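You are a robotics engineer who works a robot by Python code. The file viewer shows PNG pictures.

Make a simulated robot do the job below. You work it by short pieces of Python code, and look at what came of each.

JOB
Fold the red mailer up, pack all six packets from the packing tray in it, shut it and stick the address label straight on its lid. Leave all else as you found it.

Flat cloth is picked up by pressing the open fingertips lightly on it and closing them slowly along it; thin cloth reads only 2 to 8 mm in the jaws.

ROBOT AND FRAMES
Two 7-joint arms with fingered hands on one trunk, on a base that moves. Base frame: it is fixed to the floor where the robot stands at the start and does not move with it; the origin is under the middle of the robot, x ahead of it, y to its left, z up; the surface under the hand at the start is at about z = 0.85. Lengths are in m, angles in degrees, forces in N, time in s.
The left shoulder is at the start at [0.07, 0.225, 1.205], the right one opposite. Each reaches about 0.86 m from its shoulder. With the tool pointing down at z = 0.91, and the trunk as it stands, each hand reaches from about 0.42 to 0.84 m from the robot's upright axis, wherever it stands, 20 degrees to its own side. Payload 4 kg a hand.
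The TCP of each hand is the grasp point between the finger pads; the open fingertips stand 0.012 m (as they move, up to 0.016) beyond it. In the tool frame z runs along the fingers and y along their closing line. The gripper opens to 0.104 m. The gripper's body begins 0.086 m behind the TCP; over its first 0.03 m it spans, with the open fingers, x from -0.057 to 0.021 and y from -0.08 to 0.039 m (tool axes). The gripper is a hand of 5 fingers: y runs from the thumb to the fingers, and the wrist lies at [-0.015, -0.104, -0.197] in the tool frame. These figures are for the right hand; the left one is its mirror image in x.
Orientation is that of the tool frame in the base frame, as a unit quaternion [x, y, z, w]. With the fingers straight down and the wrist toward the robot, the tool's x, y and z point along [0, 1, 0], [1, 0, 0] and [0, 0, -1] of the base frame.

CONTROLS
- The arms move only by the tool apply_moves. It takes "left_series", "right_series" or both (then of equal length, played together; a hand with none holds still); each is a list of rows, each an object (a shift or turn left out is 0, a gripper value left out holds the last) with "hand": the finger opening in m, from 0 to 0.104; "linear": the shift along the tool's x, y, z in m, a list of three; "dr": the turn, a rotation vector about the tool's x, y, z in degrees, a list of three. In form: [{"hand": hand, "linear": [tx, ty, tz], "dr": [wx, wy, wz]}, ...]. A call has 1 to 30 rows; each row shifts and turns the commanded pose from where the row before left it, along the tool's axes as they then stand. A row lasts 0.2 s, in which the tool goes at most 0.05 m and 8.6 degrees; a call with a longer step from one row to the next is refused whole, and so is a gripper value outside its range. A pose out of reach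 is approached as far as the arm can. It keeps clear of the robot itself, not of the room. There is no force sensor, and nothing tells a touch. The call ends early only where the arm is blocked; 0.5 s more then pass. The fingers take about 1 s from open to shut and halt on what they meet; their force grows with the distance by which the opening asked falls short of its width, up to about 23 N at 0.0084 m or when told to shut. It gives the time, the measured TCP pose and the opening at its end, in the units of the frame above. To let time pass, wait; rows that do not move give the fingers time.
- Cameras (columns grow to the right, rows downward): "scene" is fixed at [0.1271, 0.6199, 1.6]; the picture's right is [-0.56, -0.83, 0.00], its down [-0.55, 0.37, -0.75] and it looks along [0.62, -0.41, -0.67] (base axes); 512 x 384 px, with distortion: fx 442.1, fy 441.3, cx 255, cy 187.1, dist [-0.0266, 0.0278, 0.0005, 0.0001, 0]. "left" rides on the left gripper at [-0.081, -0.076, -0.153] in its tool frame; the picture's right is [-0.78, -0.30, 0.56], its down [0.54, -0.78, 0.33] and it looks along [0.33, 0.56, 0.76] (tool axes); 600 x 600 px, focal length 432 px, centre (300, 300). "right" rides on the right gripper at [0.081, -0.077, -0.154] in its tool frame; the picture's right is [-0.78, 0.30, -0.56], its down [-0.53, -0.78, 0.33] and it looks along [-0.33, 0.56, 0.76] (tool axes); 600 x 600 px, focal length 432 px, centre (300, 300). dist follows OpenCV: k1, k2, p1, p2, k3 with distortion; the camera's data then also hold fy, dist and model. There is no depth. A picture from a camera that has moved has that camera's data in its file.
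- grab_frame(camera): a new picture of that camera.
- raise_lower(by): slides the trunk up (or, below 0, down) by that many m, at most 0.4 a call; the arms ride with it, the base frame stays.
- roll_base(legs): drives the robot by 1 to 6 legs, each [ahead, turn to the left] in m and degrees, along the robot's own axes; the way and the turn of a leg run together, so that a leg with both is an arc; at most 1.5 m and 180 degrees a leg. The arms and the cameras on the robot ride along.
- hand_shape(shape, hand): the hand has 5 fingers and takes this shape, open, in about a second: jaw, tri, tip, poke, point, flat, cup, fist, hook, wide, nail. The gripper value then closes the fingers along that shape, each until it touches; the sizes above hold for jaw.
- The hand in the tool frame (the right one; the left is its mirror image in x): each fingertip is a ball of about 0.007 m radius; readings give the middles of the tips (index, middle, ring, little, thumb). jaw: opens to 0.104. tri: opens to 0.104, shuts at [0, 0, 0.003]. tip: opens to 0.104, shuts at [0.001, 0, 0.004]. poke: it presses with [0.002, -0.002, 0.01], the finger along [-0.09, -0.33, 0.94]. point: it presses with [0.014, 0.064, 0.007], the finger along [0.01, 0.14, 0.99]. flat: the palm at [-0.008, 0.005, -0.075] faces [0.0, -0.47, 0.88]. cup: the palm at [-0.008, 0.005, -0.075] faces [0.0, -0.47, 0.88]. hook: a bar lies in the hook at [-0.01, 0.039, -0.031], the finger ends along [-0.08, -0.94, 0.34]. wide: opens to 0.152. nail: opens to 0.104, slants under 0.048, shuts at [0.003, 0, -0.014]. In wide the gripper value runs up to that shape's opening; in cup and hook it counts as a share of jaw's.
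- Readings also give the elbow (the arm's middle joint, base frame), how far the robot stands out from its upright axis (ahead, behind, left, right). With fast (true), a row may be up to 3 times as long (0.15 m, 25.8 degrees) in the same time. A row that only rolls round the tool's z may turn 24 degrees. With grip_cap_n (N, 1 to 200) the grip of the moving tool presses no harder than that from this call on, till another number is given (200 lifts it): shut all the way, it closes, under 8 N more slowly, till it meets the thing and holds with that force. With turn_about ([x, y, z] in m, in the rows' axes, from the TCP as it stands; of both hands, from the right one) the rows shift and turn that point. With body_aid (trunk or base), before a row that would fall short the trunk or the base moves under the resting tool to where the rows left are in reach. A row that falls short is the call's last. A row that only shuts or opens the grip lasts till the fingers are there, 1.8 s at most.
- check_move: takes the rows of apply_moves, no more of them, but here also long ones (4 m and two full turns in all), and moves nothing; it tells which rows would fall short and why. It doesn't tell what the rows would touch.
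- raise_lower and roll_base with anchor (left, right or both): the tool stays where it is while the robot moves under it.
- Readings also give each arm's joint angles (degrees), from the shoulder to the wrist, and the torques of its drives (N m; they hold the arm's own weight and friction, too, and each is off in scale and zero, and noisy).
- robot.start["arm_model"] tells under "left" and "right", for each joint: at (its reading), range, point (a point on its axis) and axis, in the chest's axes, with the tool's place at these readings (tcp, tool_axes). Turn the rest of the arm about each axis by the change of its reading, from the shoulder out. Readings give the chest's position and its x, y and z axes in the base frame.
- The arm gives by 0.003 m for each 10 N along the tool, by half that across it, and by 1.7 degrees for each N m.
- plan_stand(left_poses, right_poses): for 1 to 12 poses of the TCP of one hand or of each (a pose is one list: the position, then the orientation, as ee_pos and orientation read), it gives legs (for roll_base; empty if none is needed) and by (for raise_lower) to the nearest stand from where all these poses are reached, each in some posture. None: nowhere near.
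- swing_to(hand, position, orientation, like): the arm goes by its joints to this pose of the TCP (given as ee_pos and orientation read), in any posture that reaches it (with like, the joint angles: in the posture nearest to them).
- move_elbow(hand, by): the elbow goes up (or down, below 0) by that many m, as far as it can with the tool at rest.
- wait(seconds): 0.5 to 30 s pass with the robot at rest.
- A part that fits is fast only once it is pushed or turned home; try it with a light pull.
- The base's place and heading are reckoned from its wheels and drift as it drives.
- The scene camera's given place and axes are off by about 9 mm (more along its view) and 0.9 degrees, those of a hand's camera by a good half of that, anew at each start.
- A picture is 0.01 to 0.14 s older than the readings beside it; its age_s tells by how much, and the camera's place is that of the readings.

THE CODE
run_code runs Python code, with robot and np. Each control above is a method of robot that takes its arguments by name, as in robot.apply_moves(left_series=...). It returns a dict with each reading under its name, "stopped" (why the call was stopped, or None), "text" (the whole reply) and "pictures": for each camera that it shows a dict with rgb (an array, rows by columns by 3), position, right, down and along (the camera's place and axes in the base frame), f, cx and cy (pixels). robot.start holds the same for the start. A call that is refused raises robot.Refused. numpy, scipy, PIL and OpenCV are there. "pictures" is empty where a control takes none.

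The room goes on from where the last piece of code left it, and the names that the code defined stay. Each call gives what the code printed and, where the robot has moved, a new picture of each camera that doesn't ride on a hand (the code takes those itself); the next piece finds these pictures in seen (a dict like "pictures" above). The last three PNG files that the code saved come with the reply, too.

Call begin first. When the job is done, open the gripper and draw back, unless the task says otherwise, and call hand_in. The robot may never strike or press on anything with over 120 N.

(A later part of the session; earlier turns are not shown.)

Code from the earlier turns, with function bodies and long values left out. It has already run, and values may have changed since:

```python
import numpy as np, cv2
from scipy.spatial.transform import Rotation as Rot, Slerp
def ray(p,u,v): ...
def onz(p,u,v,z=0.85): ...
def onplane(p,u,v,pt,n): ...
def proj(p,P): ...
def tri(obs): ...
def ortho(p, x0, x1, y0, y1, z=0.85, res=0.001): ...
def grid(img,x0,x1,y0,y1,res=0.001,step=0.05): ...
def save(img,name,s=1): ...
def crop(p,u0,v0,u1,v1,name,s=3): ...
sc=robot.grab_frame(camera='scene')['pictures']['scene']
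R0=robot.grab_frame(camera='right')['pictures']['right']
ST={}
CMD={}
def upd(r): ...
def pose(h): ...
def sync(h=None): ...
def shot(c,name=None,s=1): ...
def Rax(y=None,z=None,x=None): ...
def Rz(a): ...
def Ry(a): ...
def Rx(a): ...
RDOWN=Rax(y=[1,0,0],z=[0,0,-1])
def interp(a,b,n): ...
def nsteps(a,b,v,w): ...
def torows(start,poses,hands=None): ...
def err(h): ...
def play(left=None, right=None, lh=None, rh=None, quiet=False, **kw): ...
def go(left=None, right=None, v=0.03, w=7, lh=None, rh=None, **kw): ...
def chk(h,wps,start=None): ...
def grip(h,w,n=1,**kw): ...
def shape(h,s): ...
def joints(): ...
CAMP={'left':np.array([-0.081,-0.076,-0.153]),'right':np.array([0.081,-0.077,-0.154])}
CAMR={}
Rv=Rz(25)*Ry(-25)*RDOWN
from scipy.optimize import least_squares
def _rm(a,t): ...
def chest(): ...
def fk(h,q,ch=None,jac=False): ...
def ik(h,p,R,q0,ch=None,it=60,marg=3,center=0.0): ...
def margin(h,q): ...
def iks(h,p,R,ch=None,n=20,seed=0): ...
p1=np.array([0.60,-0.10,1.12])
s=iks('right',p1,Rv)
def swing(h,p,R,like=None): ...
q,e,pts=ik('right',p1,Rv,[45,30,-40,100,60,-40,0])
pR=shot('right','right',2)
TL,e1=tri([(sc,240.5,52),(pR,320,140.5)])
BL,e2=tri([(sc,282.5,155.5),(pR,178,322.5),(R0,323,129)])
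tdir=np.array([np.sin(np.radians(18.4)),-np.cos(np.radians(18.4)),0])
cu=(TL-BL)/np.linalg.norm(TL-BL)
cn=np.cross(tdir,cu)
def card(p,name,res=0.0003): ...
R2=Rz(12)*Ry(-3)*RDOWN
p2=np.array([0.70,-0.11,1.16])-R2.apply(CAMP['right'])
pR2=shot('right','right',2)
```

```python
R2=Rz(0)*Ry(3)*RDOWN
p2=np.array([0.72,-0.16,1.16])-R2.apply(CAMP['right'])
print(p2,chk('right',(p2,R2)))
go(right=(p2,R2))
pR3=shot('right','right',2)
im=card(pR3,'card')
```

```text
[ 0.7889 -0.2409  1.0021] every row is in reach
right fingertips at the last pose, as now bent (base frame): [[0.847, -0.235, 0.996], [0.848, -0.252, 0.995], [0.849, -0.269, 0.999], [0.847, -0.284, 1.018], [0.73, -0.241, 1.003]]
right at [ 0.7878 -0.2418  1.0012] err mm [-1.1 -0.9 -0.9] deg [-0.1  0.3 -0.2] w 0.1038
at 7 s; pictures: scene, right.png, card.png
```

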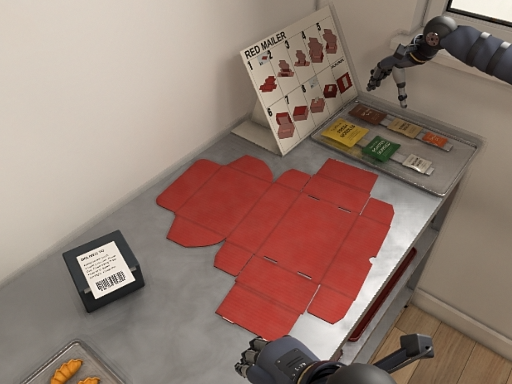

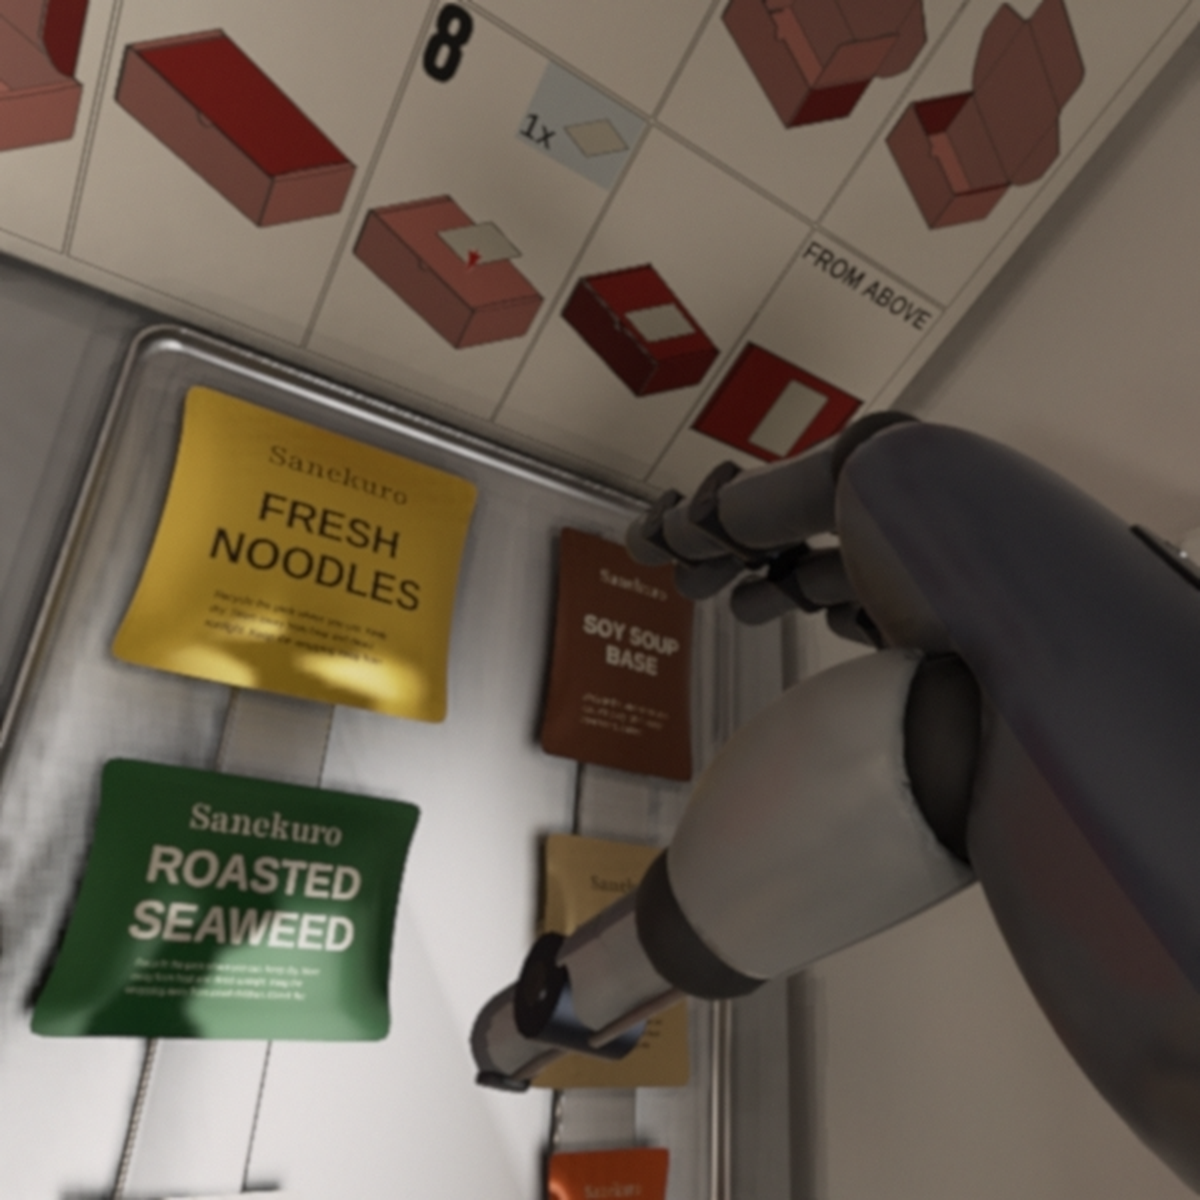

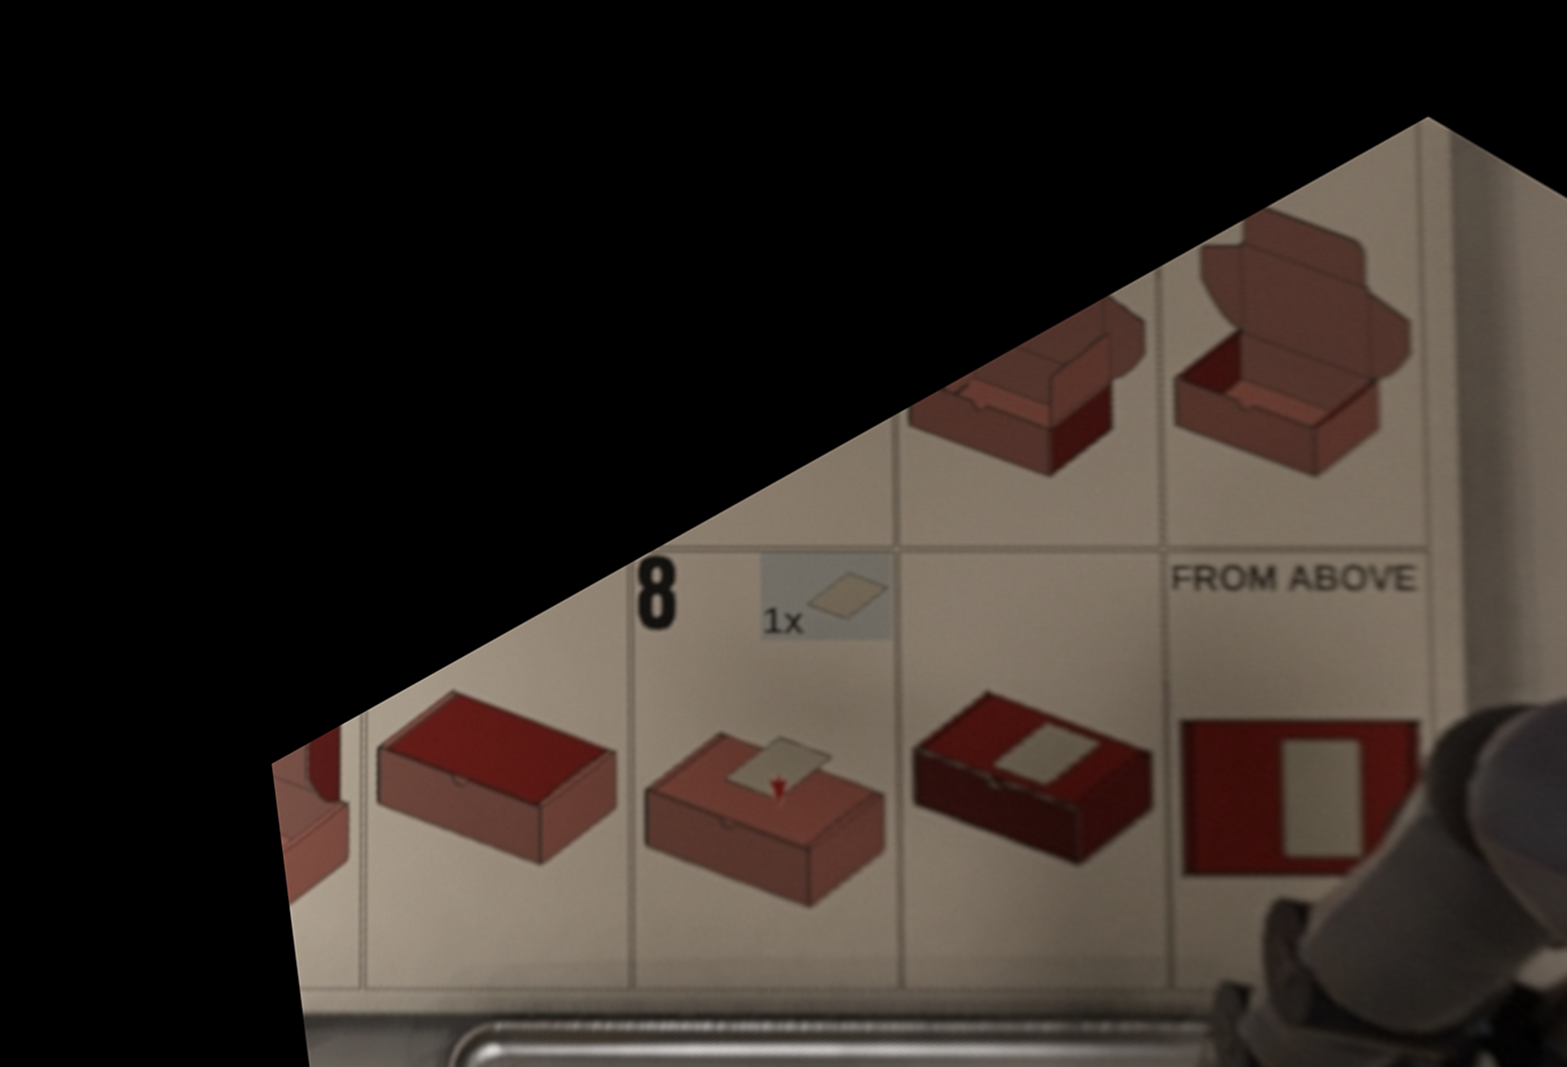

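```python
go(right=(np.array([0.55,-0.22,1.08]),Rz(20)*Ry(-15)*RDOWN),left=(np.array([0.45,0.36,1.08]),Rz(-20)*Ry(-15)*RDOWN))
joints();print(ST['stands out'])
r=upd(robot.roll_base(legs=[[0,18.4],[0.05,0]]));print(r['text']);sync()
```

```text
left at [0.45   0.3601 1.081 ] err mm [0.  0.1 1. ] deg [-0.1 -0.1 -0.1] w 0.104
right at [ 0.5495 -0.219   1.0799] err mm [-0.5  1.  -0.1] deg [ 0.1 -0.3  0. ] w 0.1038
L [68.7, 101.4, -63.0, 127.9, 87.9, -40.8, 11.6] elb [0.0275, 0.5527, 1.2291]
R [69.3, 64.6, -57.8, 121.3, 59.3, -62.5, 37.3] elb [0.222, -0.5162, 1.1619]
[0.623, 0.27, 0.621, 0.592]
time_s: 12.1
left_ee_pos: [0.3566, 0.4988, 1.0819]
left_orientation: [0.708, 0.694, 0.091, 0.095]
left_gripper_width: 0.104
left_shape: jaw
left_fingertips: [[-0.0061, 0.0581, 0.0033], [0.0109, 0.0588, 0.0037], [0.0283, 0.0603, 0.0001], [0.0428, 0.0564, -0.0191], [0.0003, -0.0587, 0.0021]]
left_joint angles: [68.6, 101.5, -63.0, 128.1, 87.8, -40.7, 11.8]
left_joint torques: [3.45, 4.1, 6.79, -0.69, -0.27, 0.79, 0.0]
left_elbow: [-0.1038, 0.5457, 1.2277]
right_ee_pos: [0.6373, -0.0177, 1.0815]
right_orientation: [0.428, 0.894, 0.118, 0.056]
right_gripper_width: 0.1038
right_shape: jaw
right_fingertips: [[0.006, 0.0588, 0.0031], [-0.0111, 0.0596, 0.0043], [-0.028, 0.0601, 0.0002], [-0.0432, 0.0573, -0.0182], [0.0001, -0.0589, 0.0011]]
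right_joint angles: [69.4, 64.5, -57.8, 121.0, 59.6, -62.7, 37.1]
right_joint torques: [14.72, 3.19, 6.71, -0.74, -0.58, 0.88, -0.07]
right_elbow: [0.4208, -0.4029, 1.157]
trunk travel left (down, up): [-0.699, 0.241]
robot x, y, heading: [0.0467, 0.0175, 18.8]
stands out: [0.622, 0.27, 0.621, 0.591]
chest position: [0.0457, 0.0156, 1.2038]
chest axes: [[0.9474, 0.32, 0.0017], [-0.32, 0.9474, 0.0001], [-0.0016, -0.0006, 1.0]]
at 12 s; pictures: scene
```

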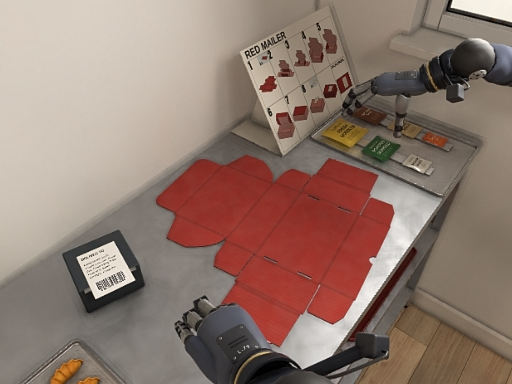

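```python
lib3 = r'''
WA=18.4
RW=Rz(-WA)   # base -> working frame
CAL={}       # camera corrections
def upd(r):
    for k,v in r.items():
        if k in ('pictures','text'): continue
        if k.endswith('_ee_pos') or k.endswith('_elbow') or k=='chest position': v=RW.apply(np.array(v,float))
        elif k.endswith('_orientation'): v=(RW*Rot.from_quat(v)).as_quat()
        elif k=='chest axes': v=RW.apply(np.array(v,float))
        ST[k]=v
    return r
def corr(p,c6):
    q=dict(p);R=np.stack([p['right0'],p['down0'],p['along0']],1)
    q['position']=p['position0']+R@np.array(c6[:3]);R=R@cv2.Rodrigues(np.array(c6[3:6],float))[0]
    q['right'],q['down'],q['along']=R.T
    return q
def conv(p,c):
    p=dict(p);p['cam']=c
    for k in ('position','right','down','along'): p[k]=RW.apply(np.array(p[k],float));p[k+'0']=p[k]
    return corr(p,CAL[c]) if c in CAL else p
def shot(c,name=None,s=1):
    r=robot.grab_frame(camera=c);upd(r);p=conv(r['pictures'][c],c)
    if name: save(p['rgb'],name,s)
    return p
def swing(h,p,R,like=None):
    kw={} if like is None else {'like':[float(x) for x in like]}
    r=upd(robot.swing_to(hand=h,position=[float(x) for x in RW.inv().apply(p)],orientation=[float(x) for x in (RW.inv()*R).as_quat()],**kw))
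    CMD[h]=(np.array(p,float),R)
    print(r['stopped'],h,'err',*err(h),ST[h+'_joint angles'])
    if r['stopped']: sync(h)
    return r
def chk(h,wps):
    wps=[wps] if isinstance(wps,tuple) else wps
    rows=torows(CMD[h],[(np.array(q,float),s) for q,s in wps])
    r=robot.check_move(**{h+'_series':rows});return r['text'].split('\n')[0]
def P(*a): return np.array(a,float)
'''
open('lib3.py','w').write(lib3); exec(lib3)
sc=shot('scene');sync();print(CMD)
def campose(h,cam,R): return (np.array(cam)-R.apply(CAMP[h]),R)
VL=[((0.46,0.10,1.22),Rz(-45)*Ry(10)*RDOWN),((0.55,0.16,1.20),Rz(-75)*Ry(10)*RDOWN),((0.42,0.02,1.15),Rz(-20)*Ry(5)*RDOWN),((0.55,0.05,1.28),Rz(-45)*Ry(25)*RDOWN),((0.42,0.15,1.12),Rz(-55)*Ry(-15)*RDOWN)]
print(chk('left',[campose('left',*v) for v in VL]))
for v in VL: print(campose('left',*v)[0])
print(chk('right',(P(0.5,-0.36,1.12),Rz(10)*Ry(-15)*RDOWN)))
```

```text
{'left': (array([0.3566, 0.4988, 1.0819]), Rotation.from_matrix(array([[ 0.0204,  0.9652,  0.2607],
                            [ 0.9998, -0.0189, -0.0082],
                            [-0.003 ,  0.2608, -0.9654]]))), 'right': (array([ 0.6373, -0.0177,  1.0815]), Rotation.from_matrix(array([[-0.6272,  0.7524,  0.2012],
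                            [ 0.7789,  0.6056,  0.1631],
                            [ 0.0009,  0.2591, -0.9659]])))}
every row is in reach
[0.5503 0.122  1.0568]
[0.6392 0.1339 1.0368]
[0.5057 0.0733 0.9917]
[0.6093 0.103  1.1099]
[0.5497 0.1032 0.9925]
every row is in reach
at 12 s; pictures: scene
```

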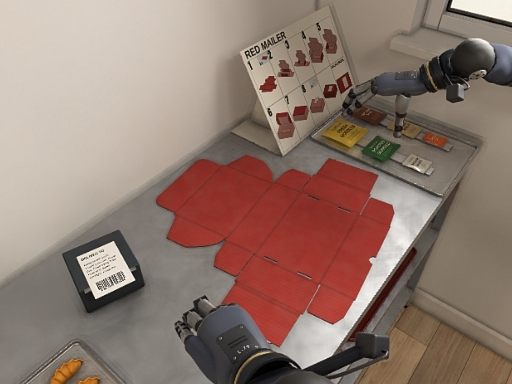

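```python
print(robot.grab_frame(camera='left').keys())
upd(robot.wait(seconds=0.5));sync();print(CMD['left'][0],CMD['right'][0])
print(chk('left',[campose('left',*v) for v in VL]))
PARK={'right':(P(0.52,-0.36,1.12),Rz(10)*Ry(-15)*RDOWN),'left':(P(0.52,0.36,1.12),Rz(-10)*Ry(-15)*RDOWN)}
go(right=PARK['right'])
VIEWS=[]
for v in VL:
    if not go(left=campose('left',*v)): break
    upd(robot.wait(seconds=0.5))
    VIEWS.append(shot('left'))
joints()
save(np.hstack([v['rgb'] for v in VIEWS[:3]]),'a');save(np.hstack([v['rgb'] for v in VIEWS[3:]]),'b')
```

```text
dict_keys(['stopped', 'text', 'taken', 'pictures'])
[0.4971 0.3614 1.081 ] [ 0.5996 -0.2174  1.0807]
every row is in reach
right at [ 0.5196 -0.361   1.1204] err mm [-0.4 -1.   0.4] deg [-0.2 -0.5 -0. ] w 0.1038
left at [0.5493 0.122  1.0558] err mm [-1. -0. -1.] deg [ 0.2 -0.  -0.2] w 0.104
left at [0.6394 0.1327 1.0355] err mm [ 0.2 -1.2 -1.3] deg [-0.2  0.4 -0.4] w 0.104
left at [0.5047 0.0721 0.9911] err mm [-1.1 -1.2 -0.6] deg [-0.  -0.1 -0.1] w 0.104
left at [0.6091 0.1019 1.1083] err mm [-0.2 -1.1 -1.6] deg [-0.2  0.1 -0.4] w 0.104
left at [0.5503 0.1035 0.9912] err mm [ 0.6  0.3 -1.3] deg [ 0.2  0.1 -0.1] w 0.104
L [58.0, 54.3, -59.7, 119.2, 72.3, -49.7, 4.1] elb [0.2968 0.4841 1.0999]
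R [67.2, 95.8, -51.2, 127.6, 78.3, -54.0, 29.4] elb [ 0.1087 -0.5526  1.2169]
at 26 s; pictures: scene, a.png, b.png
```

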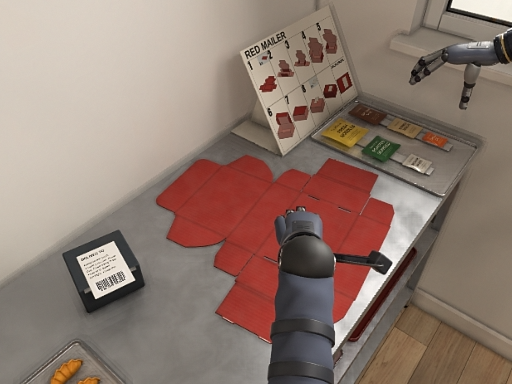

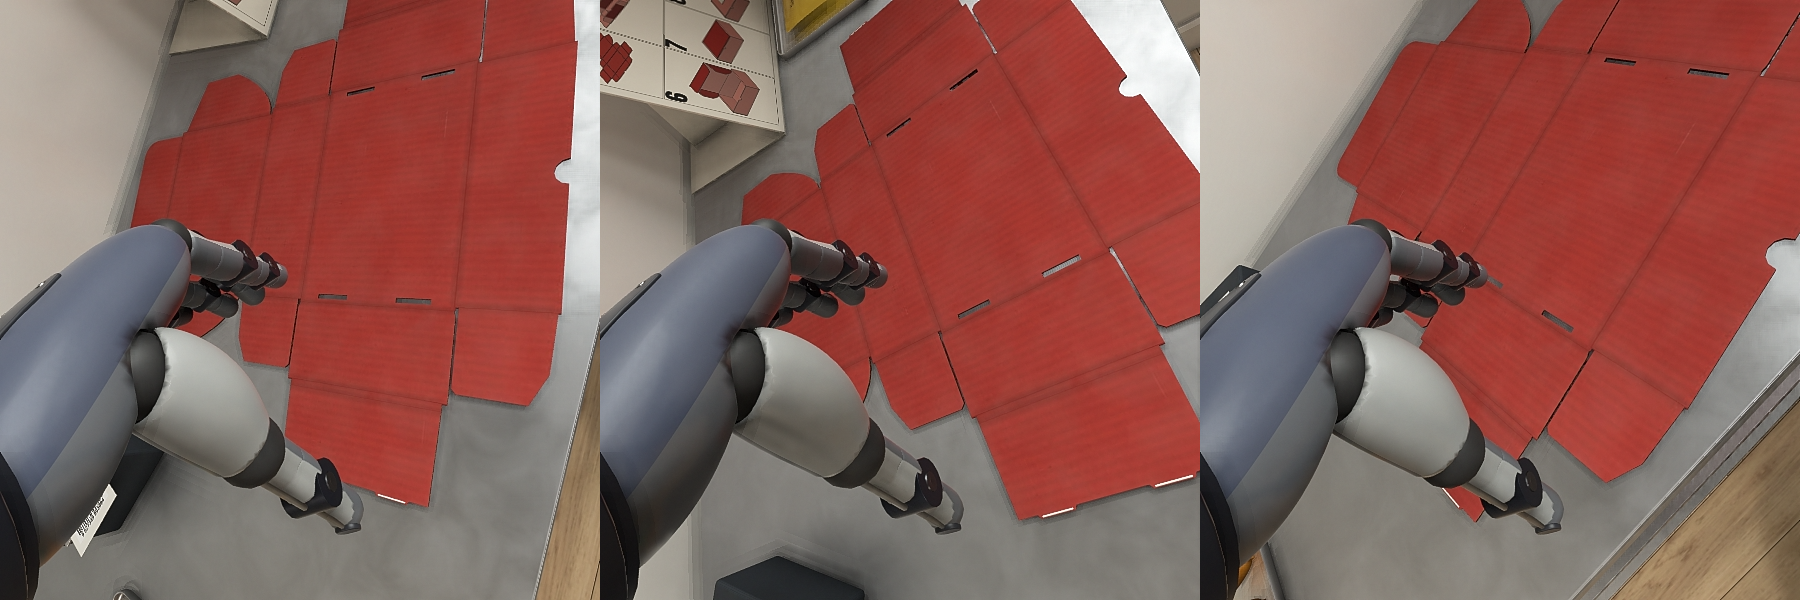

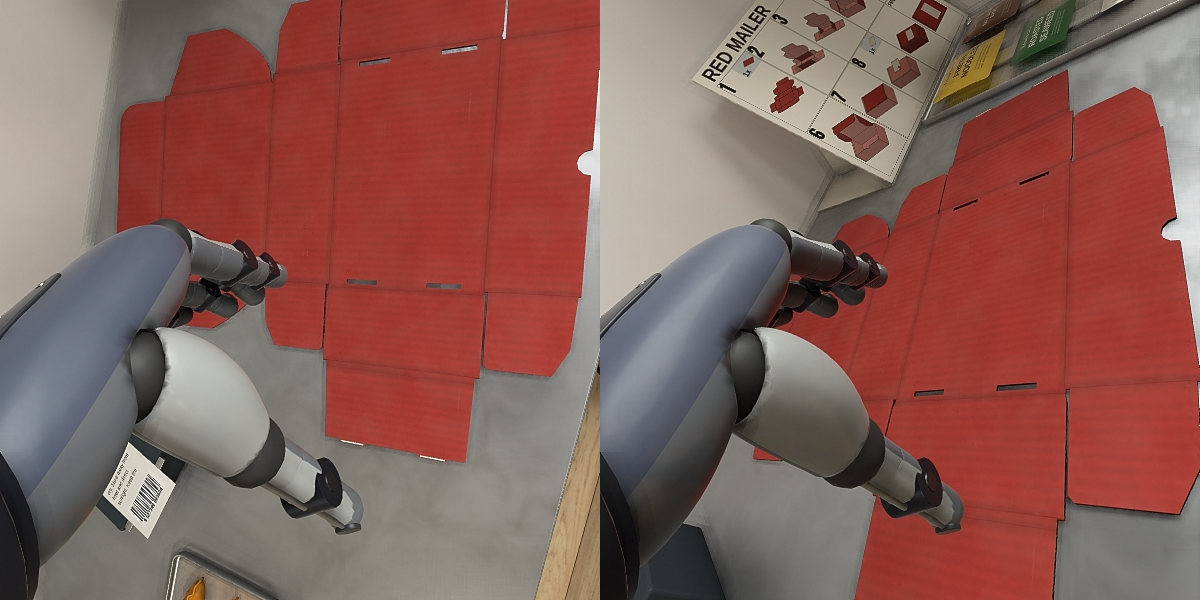

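```python
go(left=PARK['left'])
VR=[((0.48,-0.22,1.22),Rz(50)*Ry(10)*RDOWN),((0.57,-0.26,1.20),Rz(80)*Ry(10)*RDOWN),((0.44,-0.14,1.15),Rz(25)*Ry(5)*RDOWN),((0.57,-0.15,1.28),Rz(50)*Ry(25)*RDOWN),((0.44,-0.26,1.12),Rz(60)*Ry(-15)*RDOWN)]
print(chk('right',[campose('right',*v) for v in VR]))
for v in VR:
    if not go(right=campose('right',*v)): break
    upd(robot.wait(seconds=0.5))
    VIEWS.append(shot('right'));print(ST['right_elbow'])
go(right=PARK['right'])
sc=shot('scene');VIEWS.append(sc)
b=(0.42,1.04,-0.42,0.3)
save(np.hstack([ortho(v,*b,z=0.853,res=0.0012) for v in (VIEWS[3],VIEWS[8],VIEWS[10])]),'a')
```

```text
left at [0.5195 0.3604 1.119 ] err mm [-0.5  0.4 -1. ] deg [ 0. -0. -0.] w 0.104
every row is in reach
right at [ 0.576  -0.234   1.0527] err mm [ 2.4  0.4 -2.2] deg [ 0.1 -0.2 -0. ] w 0.1038
[ 0.3234 -0.4805  1.1492]
right at [ 0.6586 -0.2246  1.034 ] err mm [ 0.4  1.1 -0.9] deg [ 0.   0.1 -0.1] w 0.1038
[ 0.3872 -0.4144  1.1513]
right at [ 0.5341 -0.1856  0.9893] err mm [ 2.5  1.  -0.5] deg [ 0.2 -0.4 -0.3] w 0.1038
[ 0.2966 -0.4916  1.1297]
right at [ 0.6375 -0.1985  1.1083] err mm [ 2.5 -0.1  0.5] deg [ 0.2 -0.  -0. ] w 0.1038
[ 0.4123 -0.3826  1.2037]
right at [ 0.5683 -0.2006  0.9915] err mm [1.1 0.8 0.4] deg [ 0.1 -0.3 -0.1] w 0.1038
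[ 0.2524 -0.512   1.1064]
right at [ 0.5191 -0.36    1.1201] err mm [-0.9  0.   0.1] deg [ 0.2 -0.3 -0.3] w 0.1038
at 43 s; pictures: scene, a.png
```

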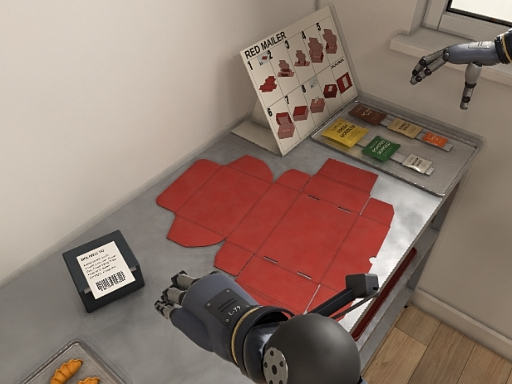

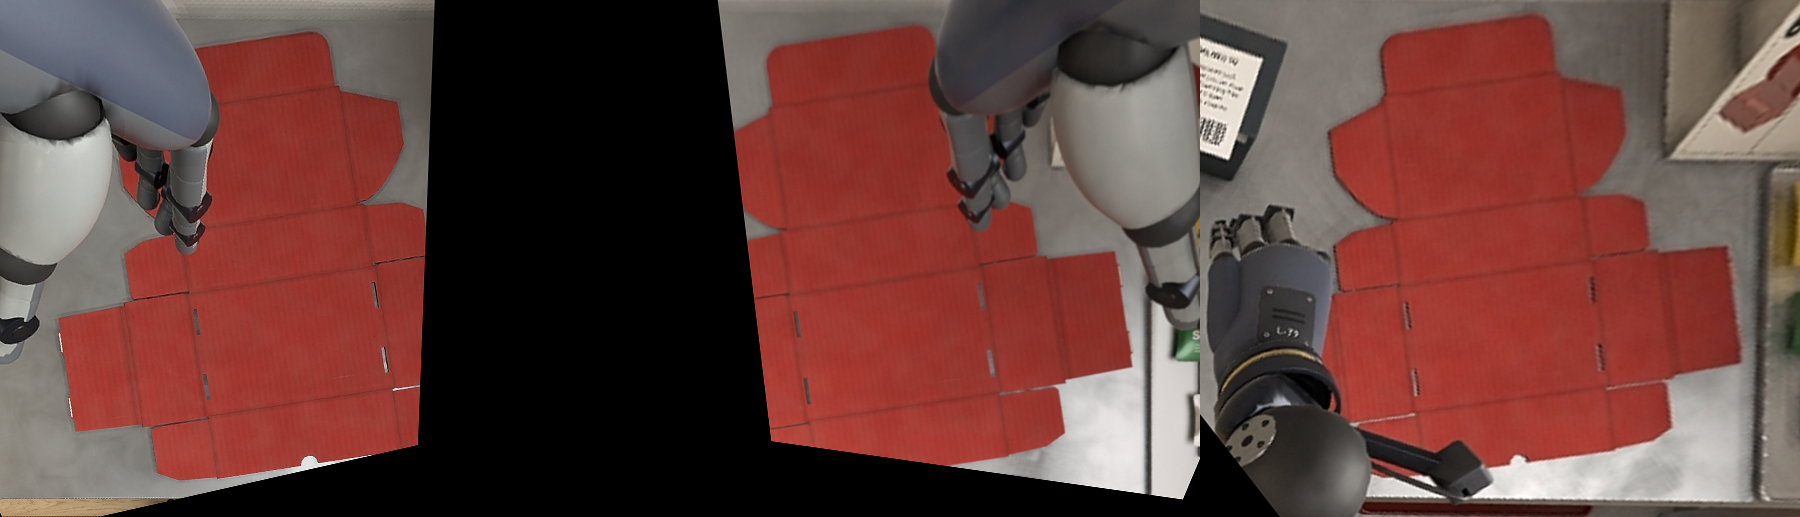

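```python
VIEWS[10]=conv(robot.start['pictures']['scene'],'scene')
def red(img):
    f=img.astype(np.float32);r=(f[...,0]-0.5*(f[...,1]+f[...,2]))/(f.sum(2)+30)
    return r
b=(0.42,1.04,-0.42,0.3);res=0.0005;Z0=0.853
O=[ortho(v,*b,z=Z0,res=res) for v in VIEWS]
RD=[cv2.GaussianBlur(np.clip(red(o)/0.35,0,1),(0,0),2.0) for o in O]
valid=[(o.sum(2)>0) for o in O]
ref=RD[10]
pts=cv2.goodFeaturesToTrack(ref,70,0.02,30,blockSize=15)[:,0]
def o2w(c,r): return np.array([b[1]-r*res,b[3]-c*res,Z0])
obs=[];hw=34;sr=50
vis=O[10].copy()
for j,(c,r) in enumerate(pts.astype(int)):
    if min(c,r)<hw+2 or c>ref.shape[1]-hw-2 or r>ref.shape[0]-hw-2: continue
    if O[10][r-hw:r+hw,c-hw:c+hw].astype(int)[...,0].max()==0 or c>1380: continue
    T=ref[r-hw:r+hw+1,c-hw:c+hw+1];oo=[]
    for i,v in enumerate(VIEWS):
        r0=max(0,r-hw-sr);c0=max(0,c-hw-sr)
        S=RD[i][r0:r+hw+sr+1,c0:c+hw+sr+1]
        m=cv2.matchTemplate(S,T,cv2.TM_CCOEFF_NORMED);_,mx,_,(x,y)=cv2.minMaxLoc(m)
        if mx<0.85 or x in(0,m.shape[1]-1) or y in(0,m.shape[0]-1): continue
        if not valid[i][r0+y:r0+y+2*hw,c0+x:c0+x+2*hw].all(): continue
        dx=0.5*(m[y,x-1]-m[y,x+1])/(m[y,x-1]-2*m[y,x]+m[y,x+1]);dy=0.5*(m[y-1,x]-m[y+1,x])/(m[y-1,x]-2*m[y,x]+m[y+1,x])
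        oo.append((i,proj(v,o2w(c0+x+hw+dx,r0+y+hw+dy))[0]))
    if len(oo)>=3: obs.append((o2w(c,r),oo));cv2.putText(vis,'%d:%d'%(len(obs)-1,len(oo)),(c,r),0,0.7,(0,0,255),2);cv2.circle(vis,(c,r),4,(0,255,0),-1)
print(len(obs),sum(len(o[1]) for o in obs))
cams=['left','right','scene']
def resid(x):
    V=[corr(v,x[6*cams.index(v['cam']):][:6]) for v in VIEWS];X=x[18:].reshape(-1,3);out=[]
    for j,(p0,oo) in enumerate(obs):
        for i,uv in oo: out.append(proj(V[i],X[j])[0]-uv)
    pr=np.array([0.004]*3+[0.007]*3+[0.004]*3+[0.007]*3+[0.012]*3+[0.02]*3)
    return np.r_[np.ravel(out)/0.7,x[:18]/pr,(X[:,2]-np.median(X[:,2]))/0.003]
x0=np.r_[np.zeros(18),np.ravel([o[0] for o in obs])]
sol=least_squares(resid,x0,loss='soft_l1',x_scale=0.001,max_nfev=40)
print(sol.x[:18].reshape(3,6));X=sol.x[18:].reshape(-1,3)
rr=resid(sol.x)[:2*sum(len(o[1]) for o in obs)]*0.7;print('med',np.median(np.abs(rr)),np.percentile(np.abs(rr),90))
for j,x in enumerate(X): print(j,x)
save(vis,'a',0.7)
```

```text
47 302
[[ 0.0026  0.0036 -0.0098  0.0114 -0.      0.002 ]
 [-0.0021  0.0002  0.0023 -0.0022  0.0008  0.0053]
 [ 0.0048  0.0016 -0.0119 -0.0084 -0.0049 -0.0091]]
med 0.531145235550369 3.188758268163711
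0 [0.6791 0.1423 0.8506]
1 [0.4684 0.1096 0.8521]
2 [0.6546 0.2282 0.8504]
3 [0.5576 0.0491 0.8517]
4 [0.5205 0.1189 0.852 ]
5 [ 0.4801 -0.0855  0.8546]
6 [ 0.7327 -0.317   0.8523]
7 [0.7642 0.0846 0.8509]
8 [ 0.5743 -0.2494  0.8532]
9 [0.5331 0.0498 0.8523]
10 [0.5858 0.0522 0.8518]
11 [0.5596 0.2191 0.8505]
12 [ 0.7319 -0.2233  0.852 ]
13 [ 0.5998 -0.3341  0.8535]
14 [0.734  0.1481 0.8511]
15 [0.6384 0.0593 0.8514]
16 [0.6658 0.0637 0.8512]
17 [ 0.5673 -0.1784  0.8518]
18 [ 0.5897 -0.171   0.8511]
19 [ 0.6175 -0.1676  0.8505]
20 [0.8737 0.1609 0.8495]
21 [ 0.7985 -0.1443  0.85  ]
22 [ 0.5208 -0.2542  0.854 ]
23 [0.6283 0.2279 0.8501]
24 [0.5176 0.1982 0.8517]
25 [ 0.7172 -0.3208  0.8543]
26 [0.5262 0.2131 0.8527]
27 [ 0.9272 -0.1916  0.8474]
28 [ 0.6829 -0.1617  0.8511]
29 [0.9206 0.0917 0.8506]
30 [ 0.7859 -0.2152  0.852 ]
31 [0.9526 0.0923 0.8541]
32 [ 0.7285 -0.2387  0.8525]
33 [ 0.7201 -0.154   0.8524]
34 [0.6811 0.1262 0.8497]
35 [0.9114 0.0998 0.8489]
36 [ 0.9604 -0.1271  0.8491]
37 [0.4621 0.037  0.8524]
38 [ 0.6666 -0.1616  0.8513]
39 [0.8499 0.1526 0.8536]
40 [0.8218 0.1511 0.852 ]
41 [ 0.6996 -0.1581  0.8507]
42 [0.4588 0.0862 0.851 ]
43 [ 0.6899 -0.3239  0.8529]
44 [0.9601 0.0876 0.8637]
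45 [ 0.6571 -0.3285  0.8521]
46 [0.7492 0.1279 0.8517]
at 43 s; pictures: a.png
```

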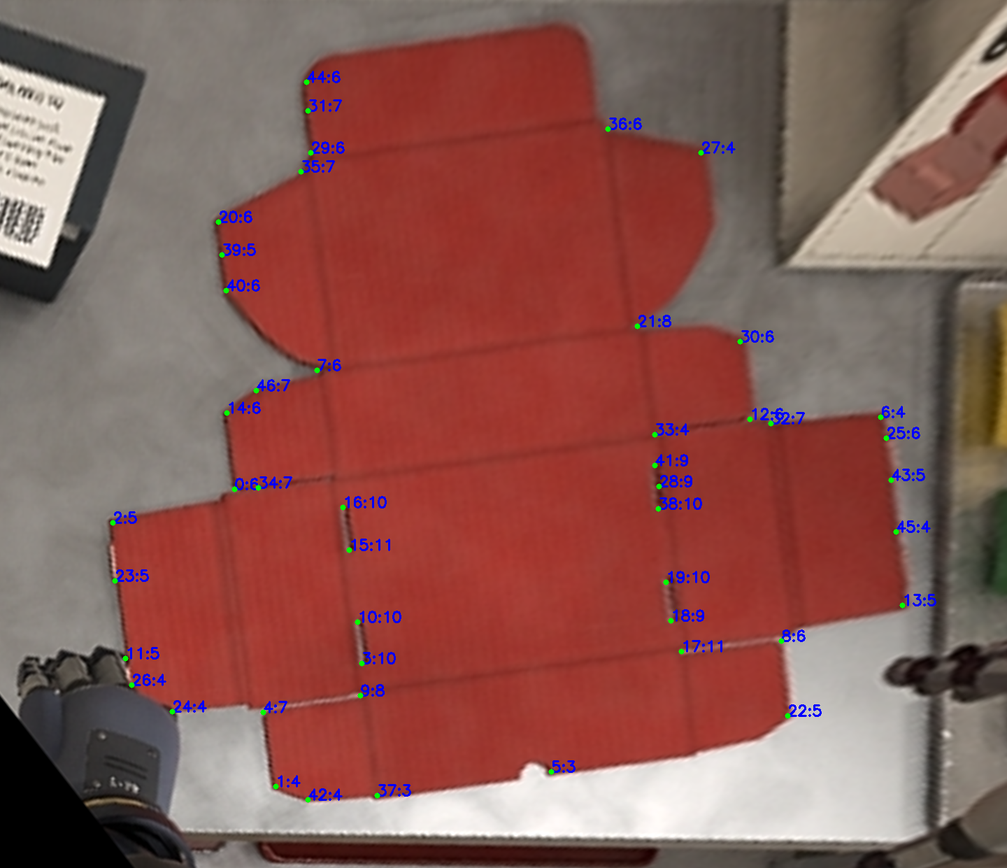

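```python
for it in range(2):
    V=[corr(v,sol.x[6*cams.index(v['cam']):][:6]) for v in VIEWS];X=sol.x[18:].reshape(-1,3);no=[]
    for j,(p0,oo) in enumerate(obs):
        oo=[(i,uv) for i,uv in oo if np.linalg.norm(proj(V[i],X[j])[0]-uv)<(2.5,1.6)[it]]
        if len(oo)>=3: no.append((X[j],oo))
    obs=no
    def resid(x):
        V=[corr(v,x[6*cams.index(v['cam']):][:6]) for v in VIEWS];X=x[18:].reshape(-1,3);out=[]
        for j,(p0,oo) in enumerate(obs):
            for i,uv in oo: out.append(proj(V[i],X[j])[0]-uv)
        pr=np.array([0.004]*3+[0.007]*3+[0.004]*3+[0.007]*3+[0.012]*3+[0.02]*3)
        return np.r_[np.ravel(out)/0.7,x[:18]/pr,(X[:,2]-np.mean(X[:,2]))/0.001]
    sol=least_squares(resid,np.r_[sol.x[:18],np.ravel([o[0] for o in obs])],loss='soft_l1',x_scale=0.001,max_nfev=30)
print(sol.x[:18].reshape(3,6));X=sol.x[18:].reshape(-1,3);print(X[:,2].mean(),X[:,2].std(),len(obs))
rr=resid(sol.x)[:2*sum(len(o[1]) for o in obs)]*0.7;print('med',np.median(np.abs(rr)),np.percentile(np.abs(rr),90))
for k,c in enumerate(cams): CAL[c]=sol.x[6*k:6*k+6].copy()
V=[corr(v,CAL[v['cam']]) for v in VIEWS]
ZB=X[:,2].mean()
def tips(h):
    p,r=pose(h);return p+r.apply(np.array(ST[h+'_fingertips']))
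ims=[]
for h in ('left','right'):
    p=shot(h);im=cv2.resize(p['rgb'],None,fx=2,fy=2,interpolation=cv2.INTER_CUBIC)
    for t in tips(h):
        uv=proj(p,t)[0];d=np.dot(t-p['position'],p['along']);cv2.circle(im,(int(uv[0]*2),int(uv[1]*2)),int(2*432*0.007/d),(0,255,0),1)
    ims.append(im[400:1150,300:800] if h=='left' else im[400:1150,400:900])
save(np.hstack(ims),'a')
# box frame mosaic
def borth(p,c,ang,u0,u1,v0,v1,z,res=0.0005):
    us=np.arange(u1,u0,-res);vs=np.arange(v1,v0,-res);U,Vv=np.meshgrid(us,vs,indexing='ij')
    Pp=Rz(ang).apply(np.stack([U.ravel(),Vv.ravel(),np.zeros(U.size)],1))+np.array([c[0],c[1],z])
    uv=proj(p,Pp).astype(np.float32);uv[(Pp-p['position'])@p['along']<0.01]=-100
    return cv2.remap(np.ascontiguousarray(p['rgb']),uv[:,0].reshape(U.shape),uv[:,1].reshape(U.shape),cv2.INTER_CUBIC)
BC=P(0.6255,-0.0545);BA_=7.6
bb=(-0.18,0.40,-0.30,0.30)
M=np.array([borth(v,BC,BA_,*bb,ZB) for v in V[:10]]).astype(float)
ok=M.sum(3)>0
rd=np.array([red(m)>0.2 for m in M])
anyr=rd.sum(0)>=np.maximum(1,0.3*ok.sum(0))
w=np.where(anyr[None],rd,ok).astype(float)*np.array([3]*5+[1]*5)[:,None,None]
mos=((M*w[...,None]).sum(0)/(w.sum(0)[...,None]+1e-6))
mos=np.clip((mos-30)*1.6,0,255).astype(np.uint8)
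save(grid(mos,*bb,res=0.0005),'b')
```

```text
[[ 0.0038  0.003  -0.0123  0.0098 -0.0046  0.0057]
 [-0.0024 -0.0017 -0.0011 -0.0068  0.0027  0.0043]
 [ 0.0018  0.0005 -0.0119 -0.0097 -0.0017 -0.0105]]
0.8521810846209956 0.00045995504102701627 40
med 0.26653032044950464 0.9001688675821526
at 43 s; pictures: a.png, b.png
```

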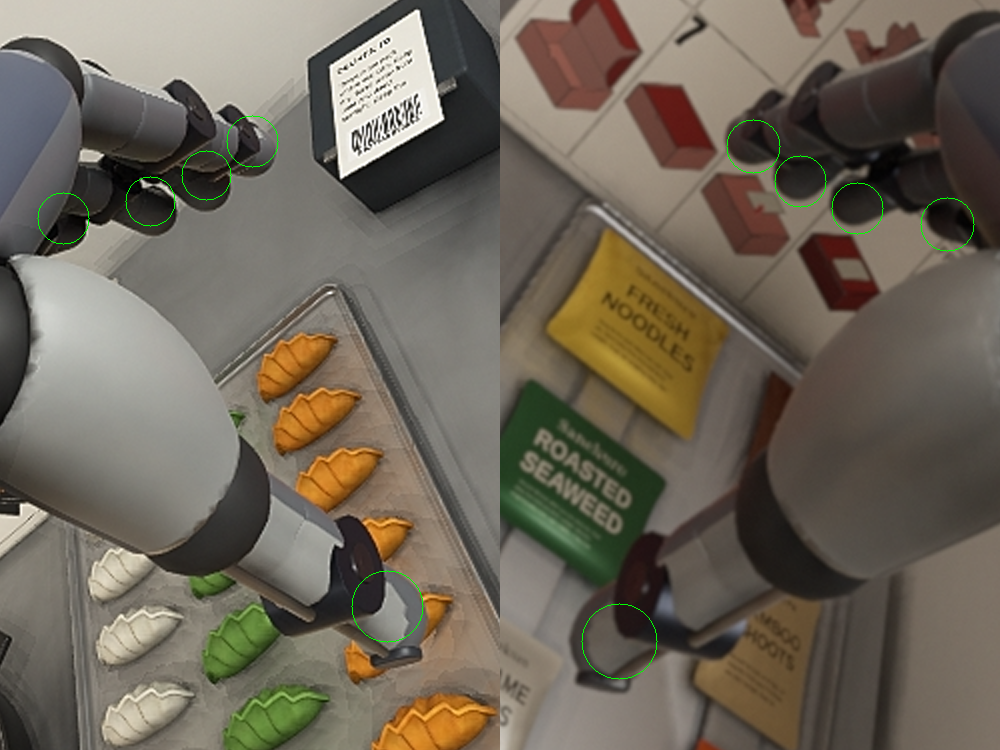

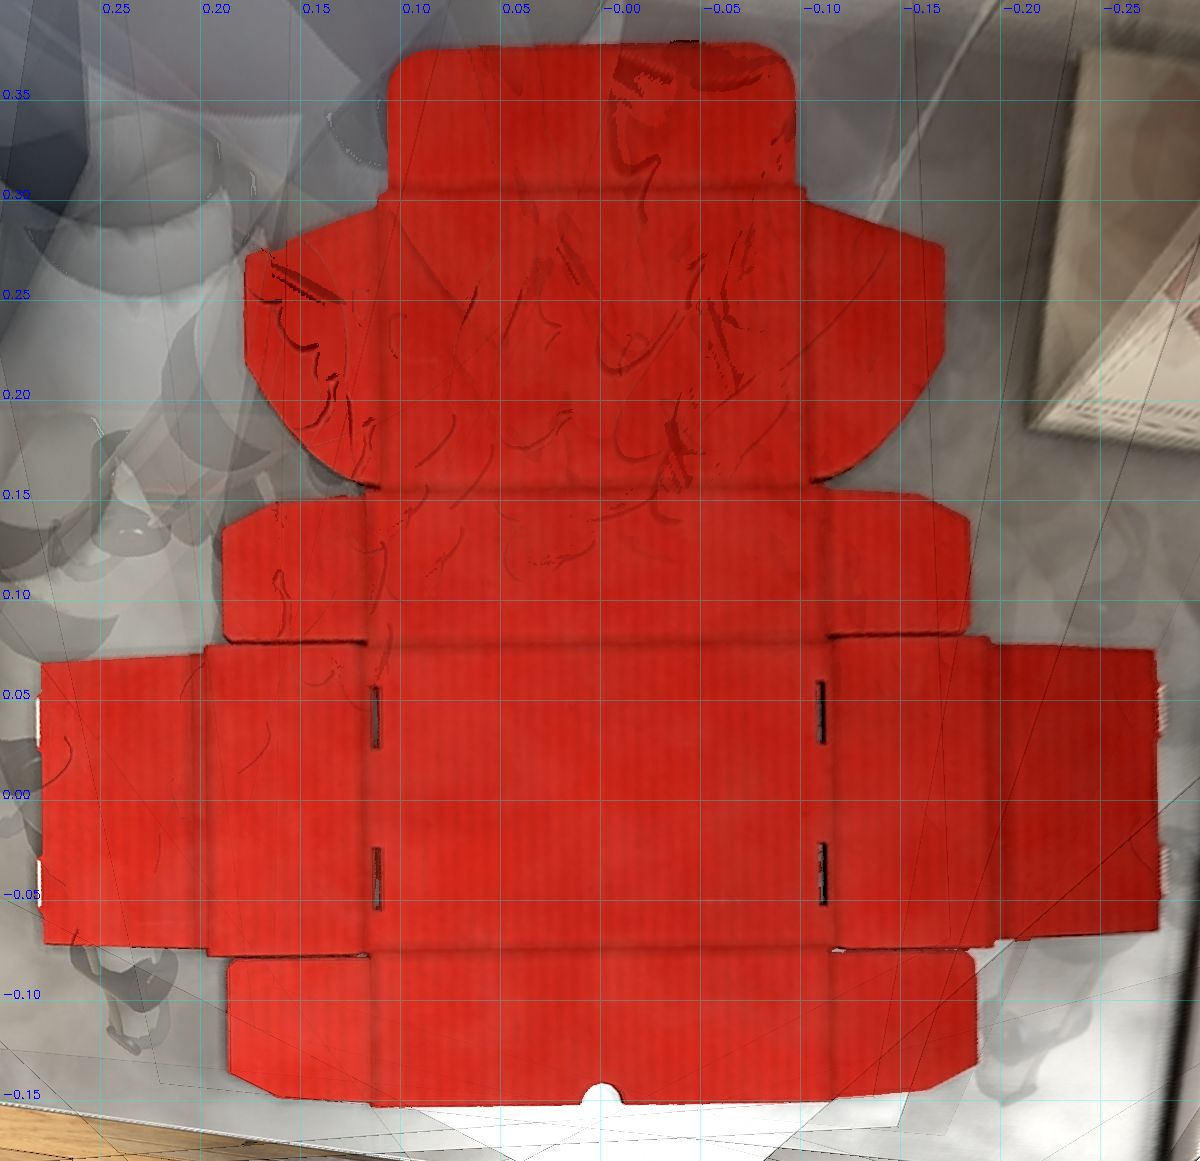

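```python
def lookpose(h,cam,target,roll_hint):
    # tool pose whose camera sits at cam and looks at target; picks the roll nearest to the hint orientation
    d=np.array(target,float)-np.array(cam,float);d/=np.linalg.norm(d)
    a=(roll_hint*CAMR[h]).apply([0,0,1]);ax=np.cross(a,d);ang=np.arctan2(np.linalg.norm(ax),a@d)
    R=Rot.from_rotvec(ax/np.linalg.norm(ax)*ang)*roll_hint
    return (np.array(cam)-R.apply(CAMP[h]),R)
pr=(P(0.58,-0.10,1.08),Rz(0)*RDOWN)
pl=lookpose('left',P(0.52,0.17,1.16),P(0.66,-0.10,1.04),Rz(-60)*Ry(-20)*RDOWN)
print(pl[0],pl[1].as_matrix());print(chk('left',pl));print(chk('right',pr))
```

```text
[0.6114 0.0356 1.066 ] [[ 0.9823  0.1874 -0.0056]
 [ 0.1529 -0.8178 -0.5548]
 [-0.1086  0.5441 -0.832 ]]
every row is in reach
every row is in reach
at 43 s; pictures: scene
```

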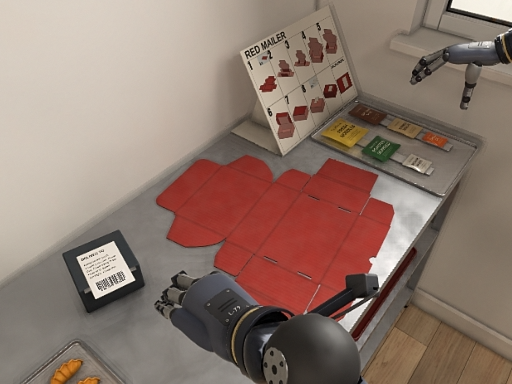

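```python
shape('left','fist')
pr=(P(0.58,-0.12,1.08),Rz(0)*RDOWN)
pl=lookpose('left',P(0.54,0.16,1.14),P(0.66,-0.12,1.06),Rz(-60)*Ry(-20)*RDOWN)
go(left=pl,right=pr)
def side(p,h,res=0.0005,x=0.0):
    # view rectified onto the tool's y-z plane; right = -y, down = +z
    t,r=pose(h);ys=np.arange(0.12,-0.12,-res);zs=np.arange(-0.16,0.04,res);Z,Y=np.meshgrid(zs,ys,indexing='ij')
    Pp=t+r.apply(np.stack([np.full(Z.size,x),Y.ravel(),Z.ravel()],1));uv=proj(p,Pp).astype(np.float32)
    im=cv2.remap(np.ascontiguousarray(p['rgb']),uv[:,0].reshape(Z.shape),uv[:,1].reshape(Z.shape),cv2.INTER_CUBIC);ov=im.copy()
    for y in np.arange(-0.12,0.121,0.02): c=int(round((0.12-y)/res));cv2.line(ov,(c,0),(c,im.shape[0]),(0,255,255) if abs(y)>1e-6 else (0,255,0),1)
    for z in np.arange(-0.16,0.041,0.02): c=int(round((z+0.16)/res));cv2.line(ov,(0,c),(im.shape[1],c),(0,255,255) if abs(z)>1e-6 else (0,255,0),1)
    return cv2.addWeighted(ov,0.3,im,0.7,0)
ims=[];TIPS={}
for s,w in [('jaw',0.104),('jaw',0.04),('jaw',0.0),('nail',0.06),('nail',0.04),('nail',0.02),('nail',0.0),('tip',0.03),('poke',None),('point',None),('flat',None),('hook',None)]:
    if ST['right_shape']!=s: shape('right',s)
    if w is not None: upd(robot.apply_moves(right_series=[{'hand':w}]))
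    p=shot('left');im=side(p,'right');cv2.putText(im,'%s %s'%(s,w),(5,390),0,0.7,(255,255,0),2);ims.append(im)
    TIPS[(s,w)]=np.array(ST['right_fingertips']);print(s,w,ST['right_gripper_width'],ST['right_fingertips'])
save(np.vstack([np.hstack(ims[i:i+3]) for i in (0,3)]),'a');save(np.vstack([np.hstack(ims[i:i+3]) for i in (6,9)]),'b')
```

```text
left at [0.6225 0.0085 1.0656] err mm [-2.5 -1.4 -0. ] deg [ 0.3 -0.1 -0.1] w 0.0
right at [ 0.5795 -0.1197  1.0791] err mm [-0.5  0.3 -0.9] deg [ 0.1 -0.1 -0.2] w 0.1038
jaw 0.104 0.1038 [[0.006, 0.0588, 0.0031], [-0.0111, 0.0596, 0.0043], [-0.028, 0.0601, 0.0002], [-0.0432, 0.0573, -0.0182], [0.0001, -0.0589, 0.0011]]
jaw 0.04 0.0389 [[0.0059, 0.0274, 0.0042], [-0.011, 0.0267, 0.0034], [-0.0266, 0.0282, -0.0003], [-0.0415, 0.0296, -0.0119], [-0.0004, -0.0282, 0.0032]]
jaw 0.0 0.0 [[0.006, 0.0038, 0.0039], [-0.0106, 0.0032, 0.0029], [-0.0268, 0.0026, -0.0001], [-0.0425, 0.0067, -0.0121], [-0.0001, -0.0055, 0.0019]]
nail 0.06 0.0601 [[-0.0003, 0.0376, -0.0045], [-0.0089, -0.0037, -0.0475], [-0.0247, -0.0068, -0.0547], [-0.036, -0.0078, -0.0614], [-0.0018, -0.0381, -0.006]]
nail 0.04 0.0405 [[0.0023, 0.0261, -0.0141], [-0.0089, -0.0037, -0.0475], [-0.0255, -0.0068, -0.0558], [-0.0364, -0.0071, -0.0615], [0.0011, -0.0269, -0.0152]]
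nail 0.02 0.0194 [[0.0021, 0.0158, -0.0138], [-0.0088, -0.0043, -0.0483], [-0.0255, -0.0068, -0.0558], [-0.0365, -0.0091, -0.0615], [0.0032, -0.0178, -0.0149]]
nail 0.0 0.0 [[0.0032, 0.0048, -0.0132], [-0.0092, -0.0039, -0.0467], [-0.0254, -0.0069, -0.054], [-0.036, -0.0075, -0.0618], [0.0016, -0.0072, -0.014]]
tip 0.03 0.0271 [[0.0013, 0.0172, 0.0031], [-0.0093, -0.0045, -0.0482], [-0.0251, -0.0064, -0.0554], [-0.036, -0.0075, -0.0618], [0.0011, -0.0188, 0.0019]]
poke None 0.0 [[0.0027, 0.0044, 0.0042], [-0.009, -0.0038, -0.0412], [-0.0255, -0.0057, -0.0506], [-0.0383, -0.0093, -0.0566], [0.0124, 0.0012, -0.038]]
point None 0.0 [[0.0137, 0.067, -0.0014], [-0.0101, -0.0084, -0.0551], [-0.0251, -0.0111, -0.0568], [-0.0379, -0.0102, -0.0611], [0.0192, 0.0326, -0.0272]]
flat None 0.0959 [[0.0118, 0.0959, -0.0232], [-0.0106, 0.1019, -0.0145], [-0.0326, 0.0918, -0.0177], [-0.0578, 0.0647, -0.0264], [0.0428, 0.0553, -0.0471]]
hook None 0.0399 [[0.008, 0.0344, -0.0161], [-0.0104, 0.0381, -0.0087], [-0.0281, 0.0334, -0.0131], [-0.0485, 0.0248, -0.0287], [0.0483, 0.0491, -0.0415]]
at 66 s; pictures: scene, a.png, b.png
```

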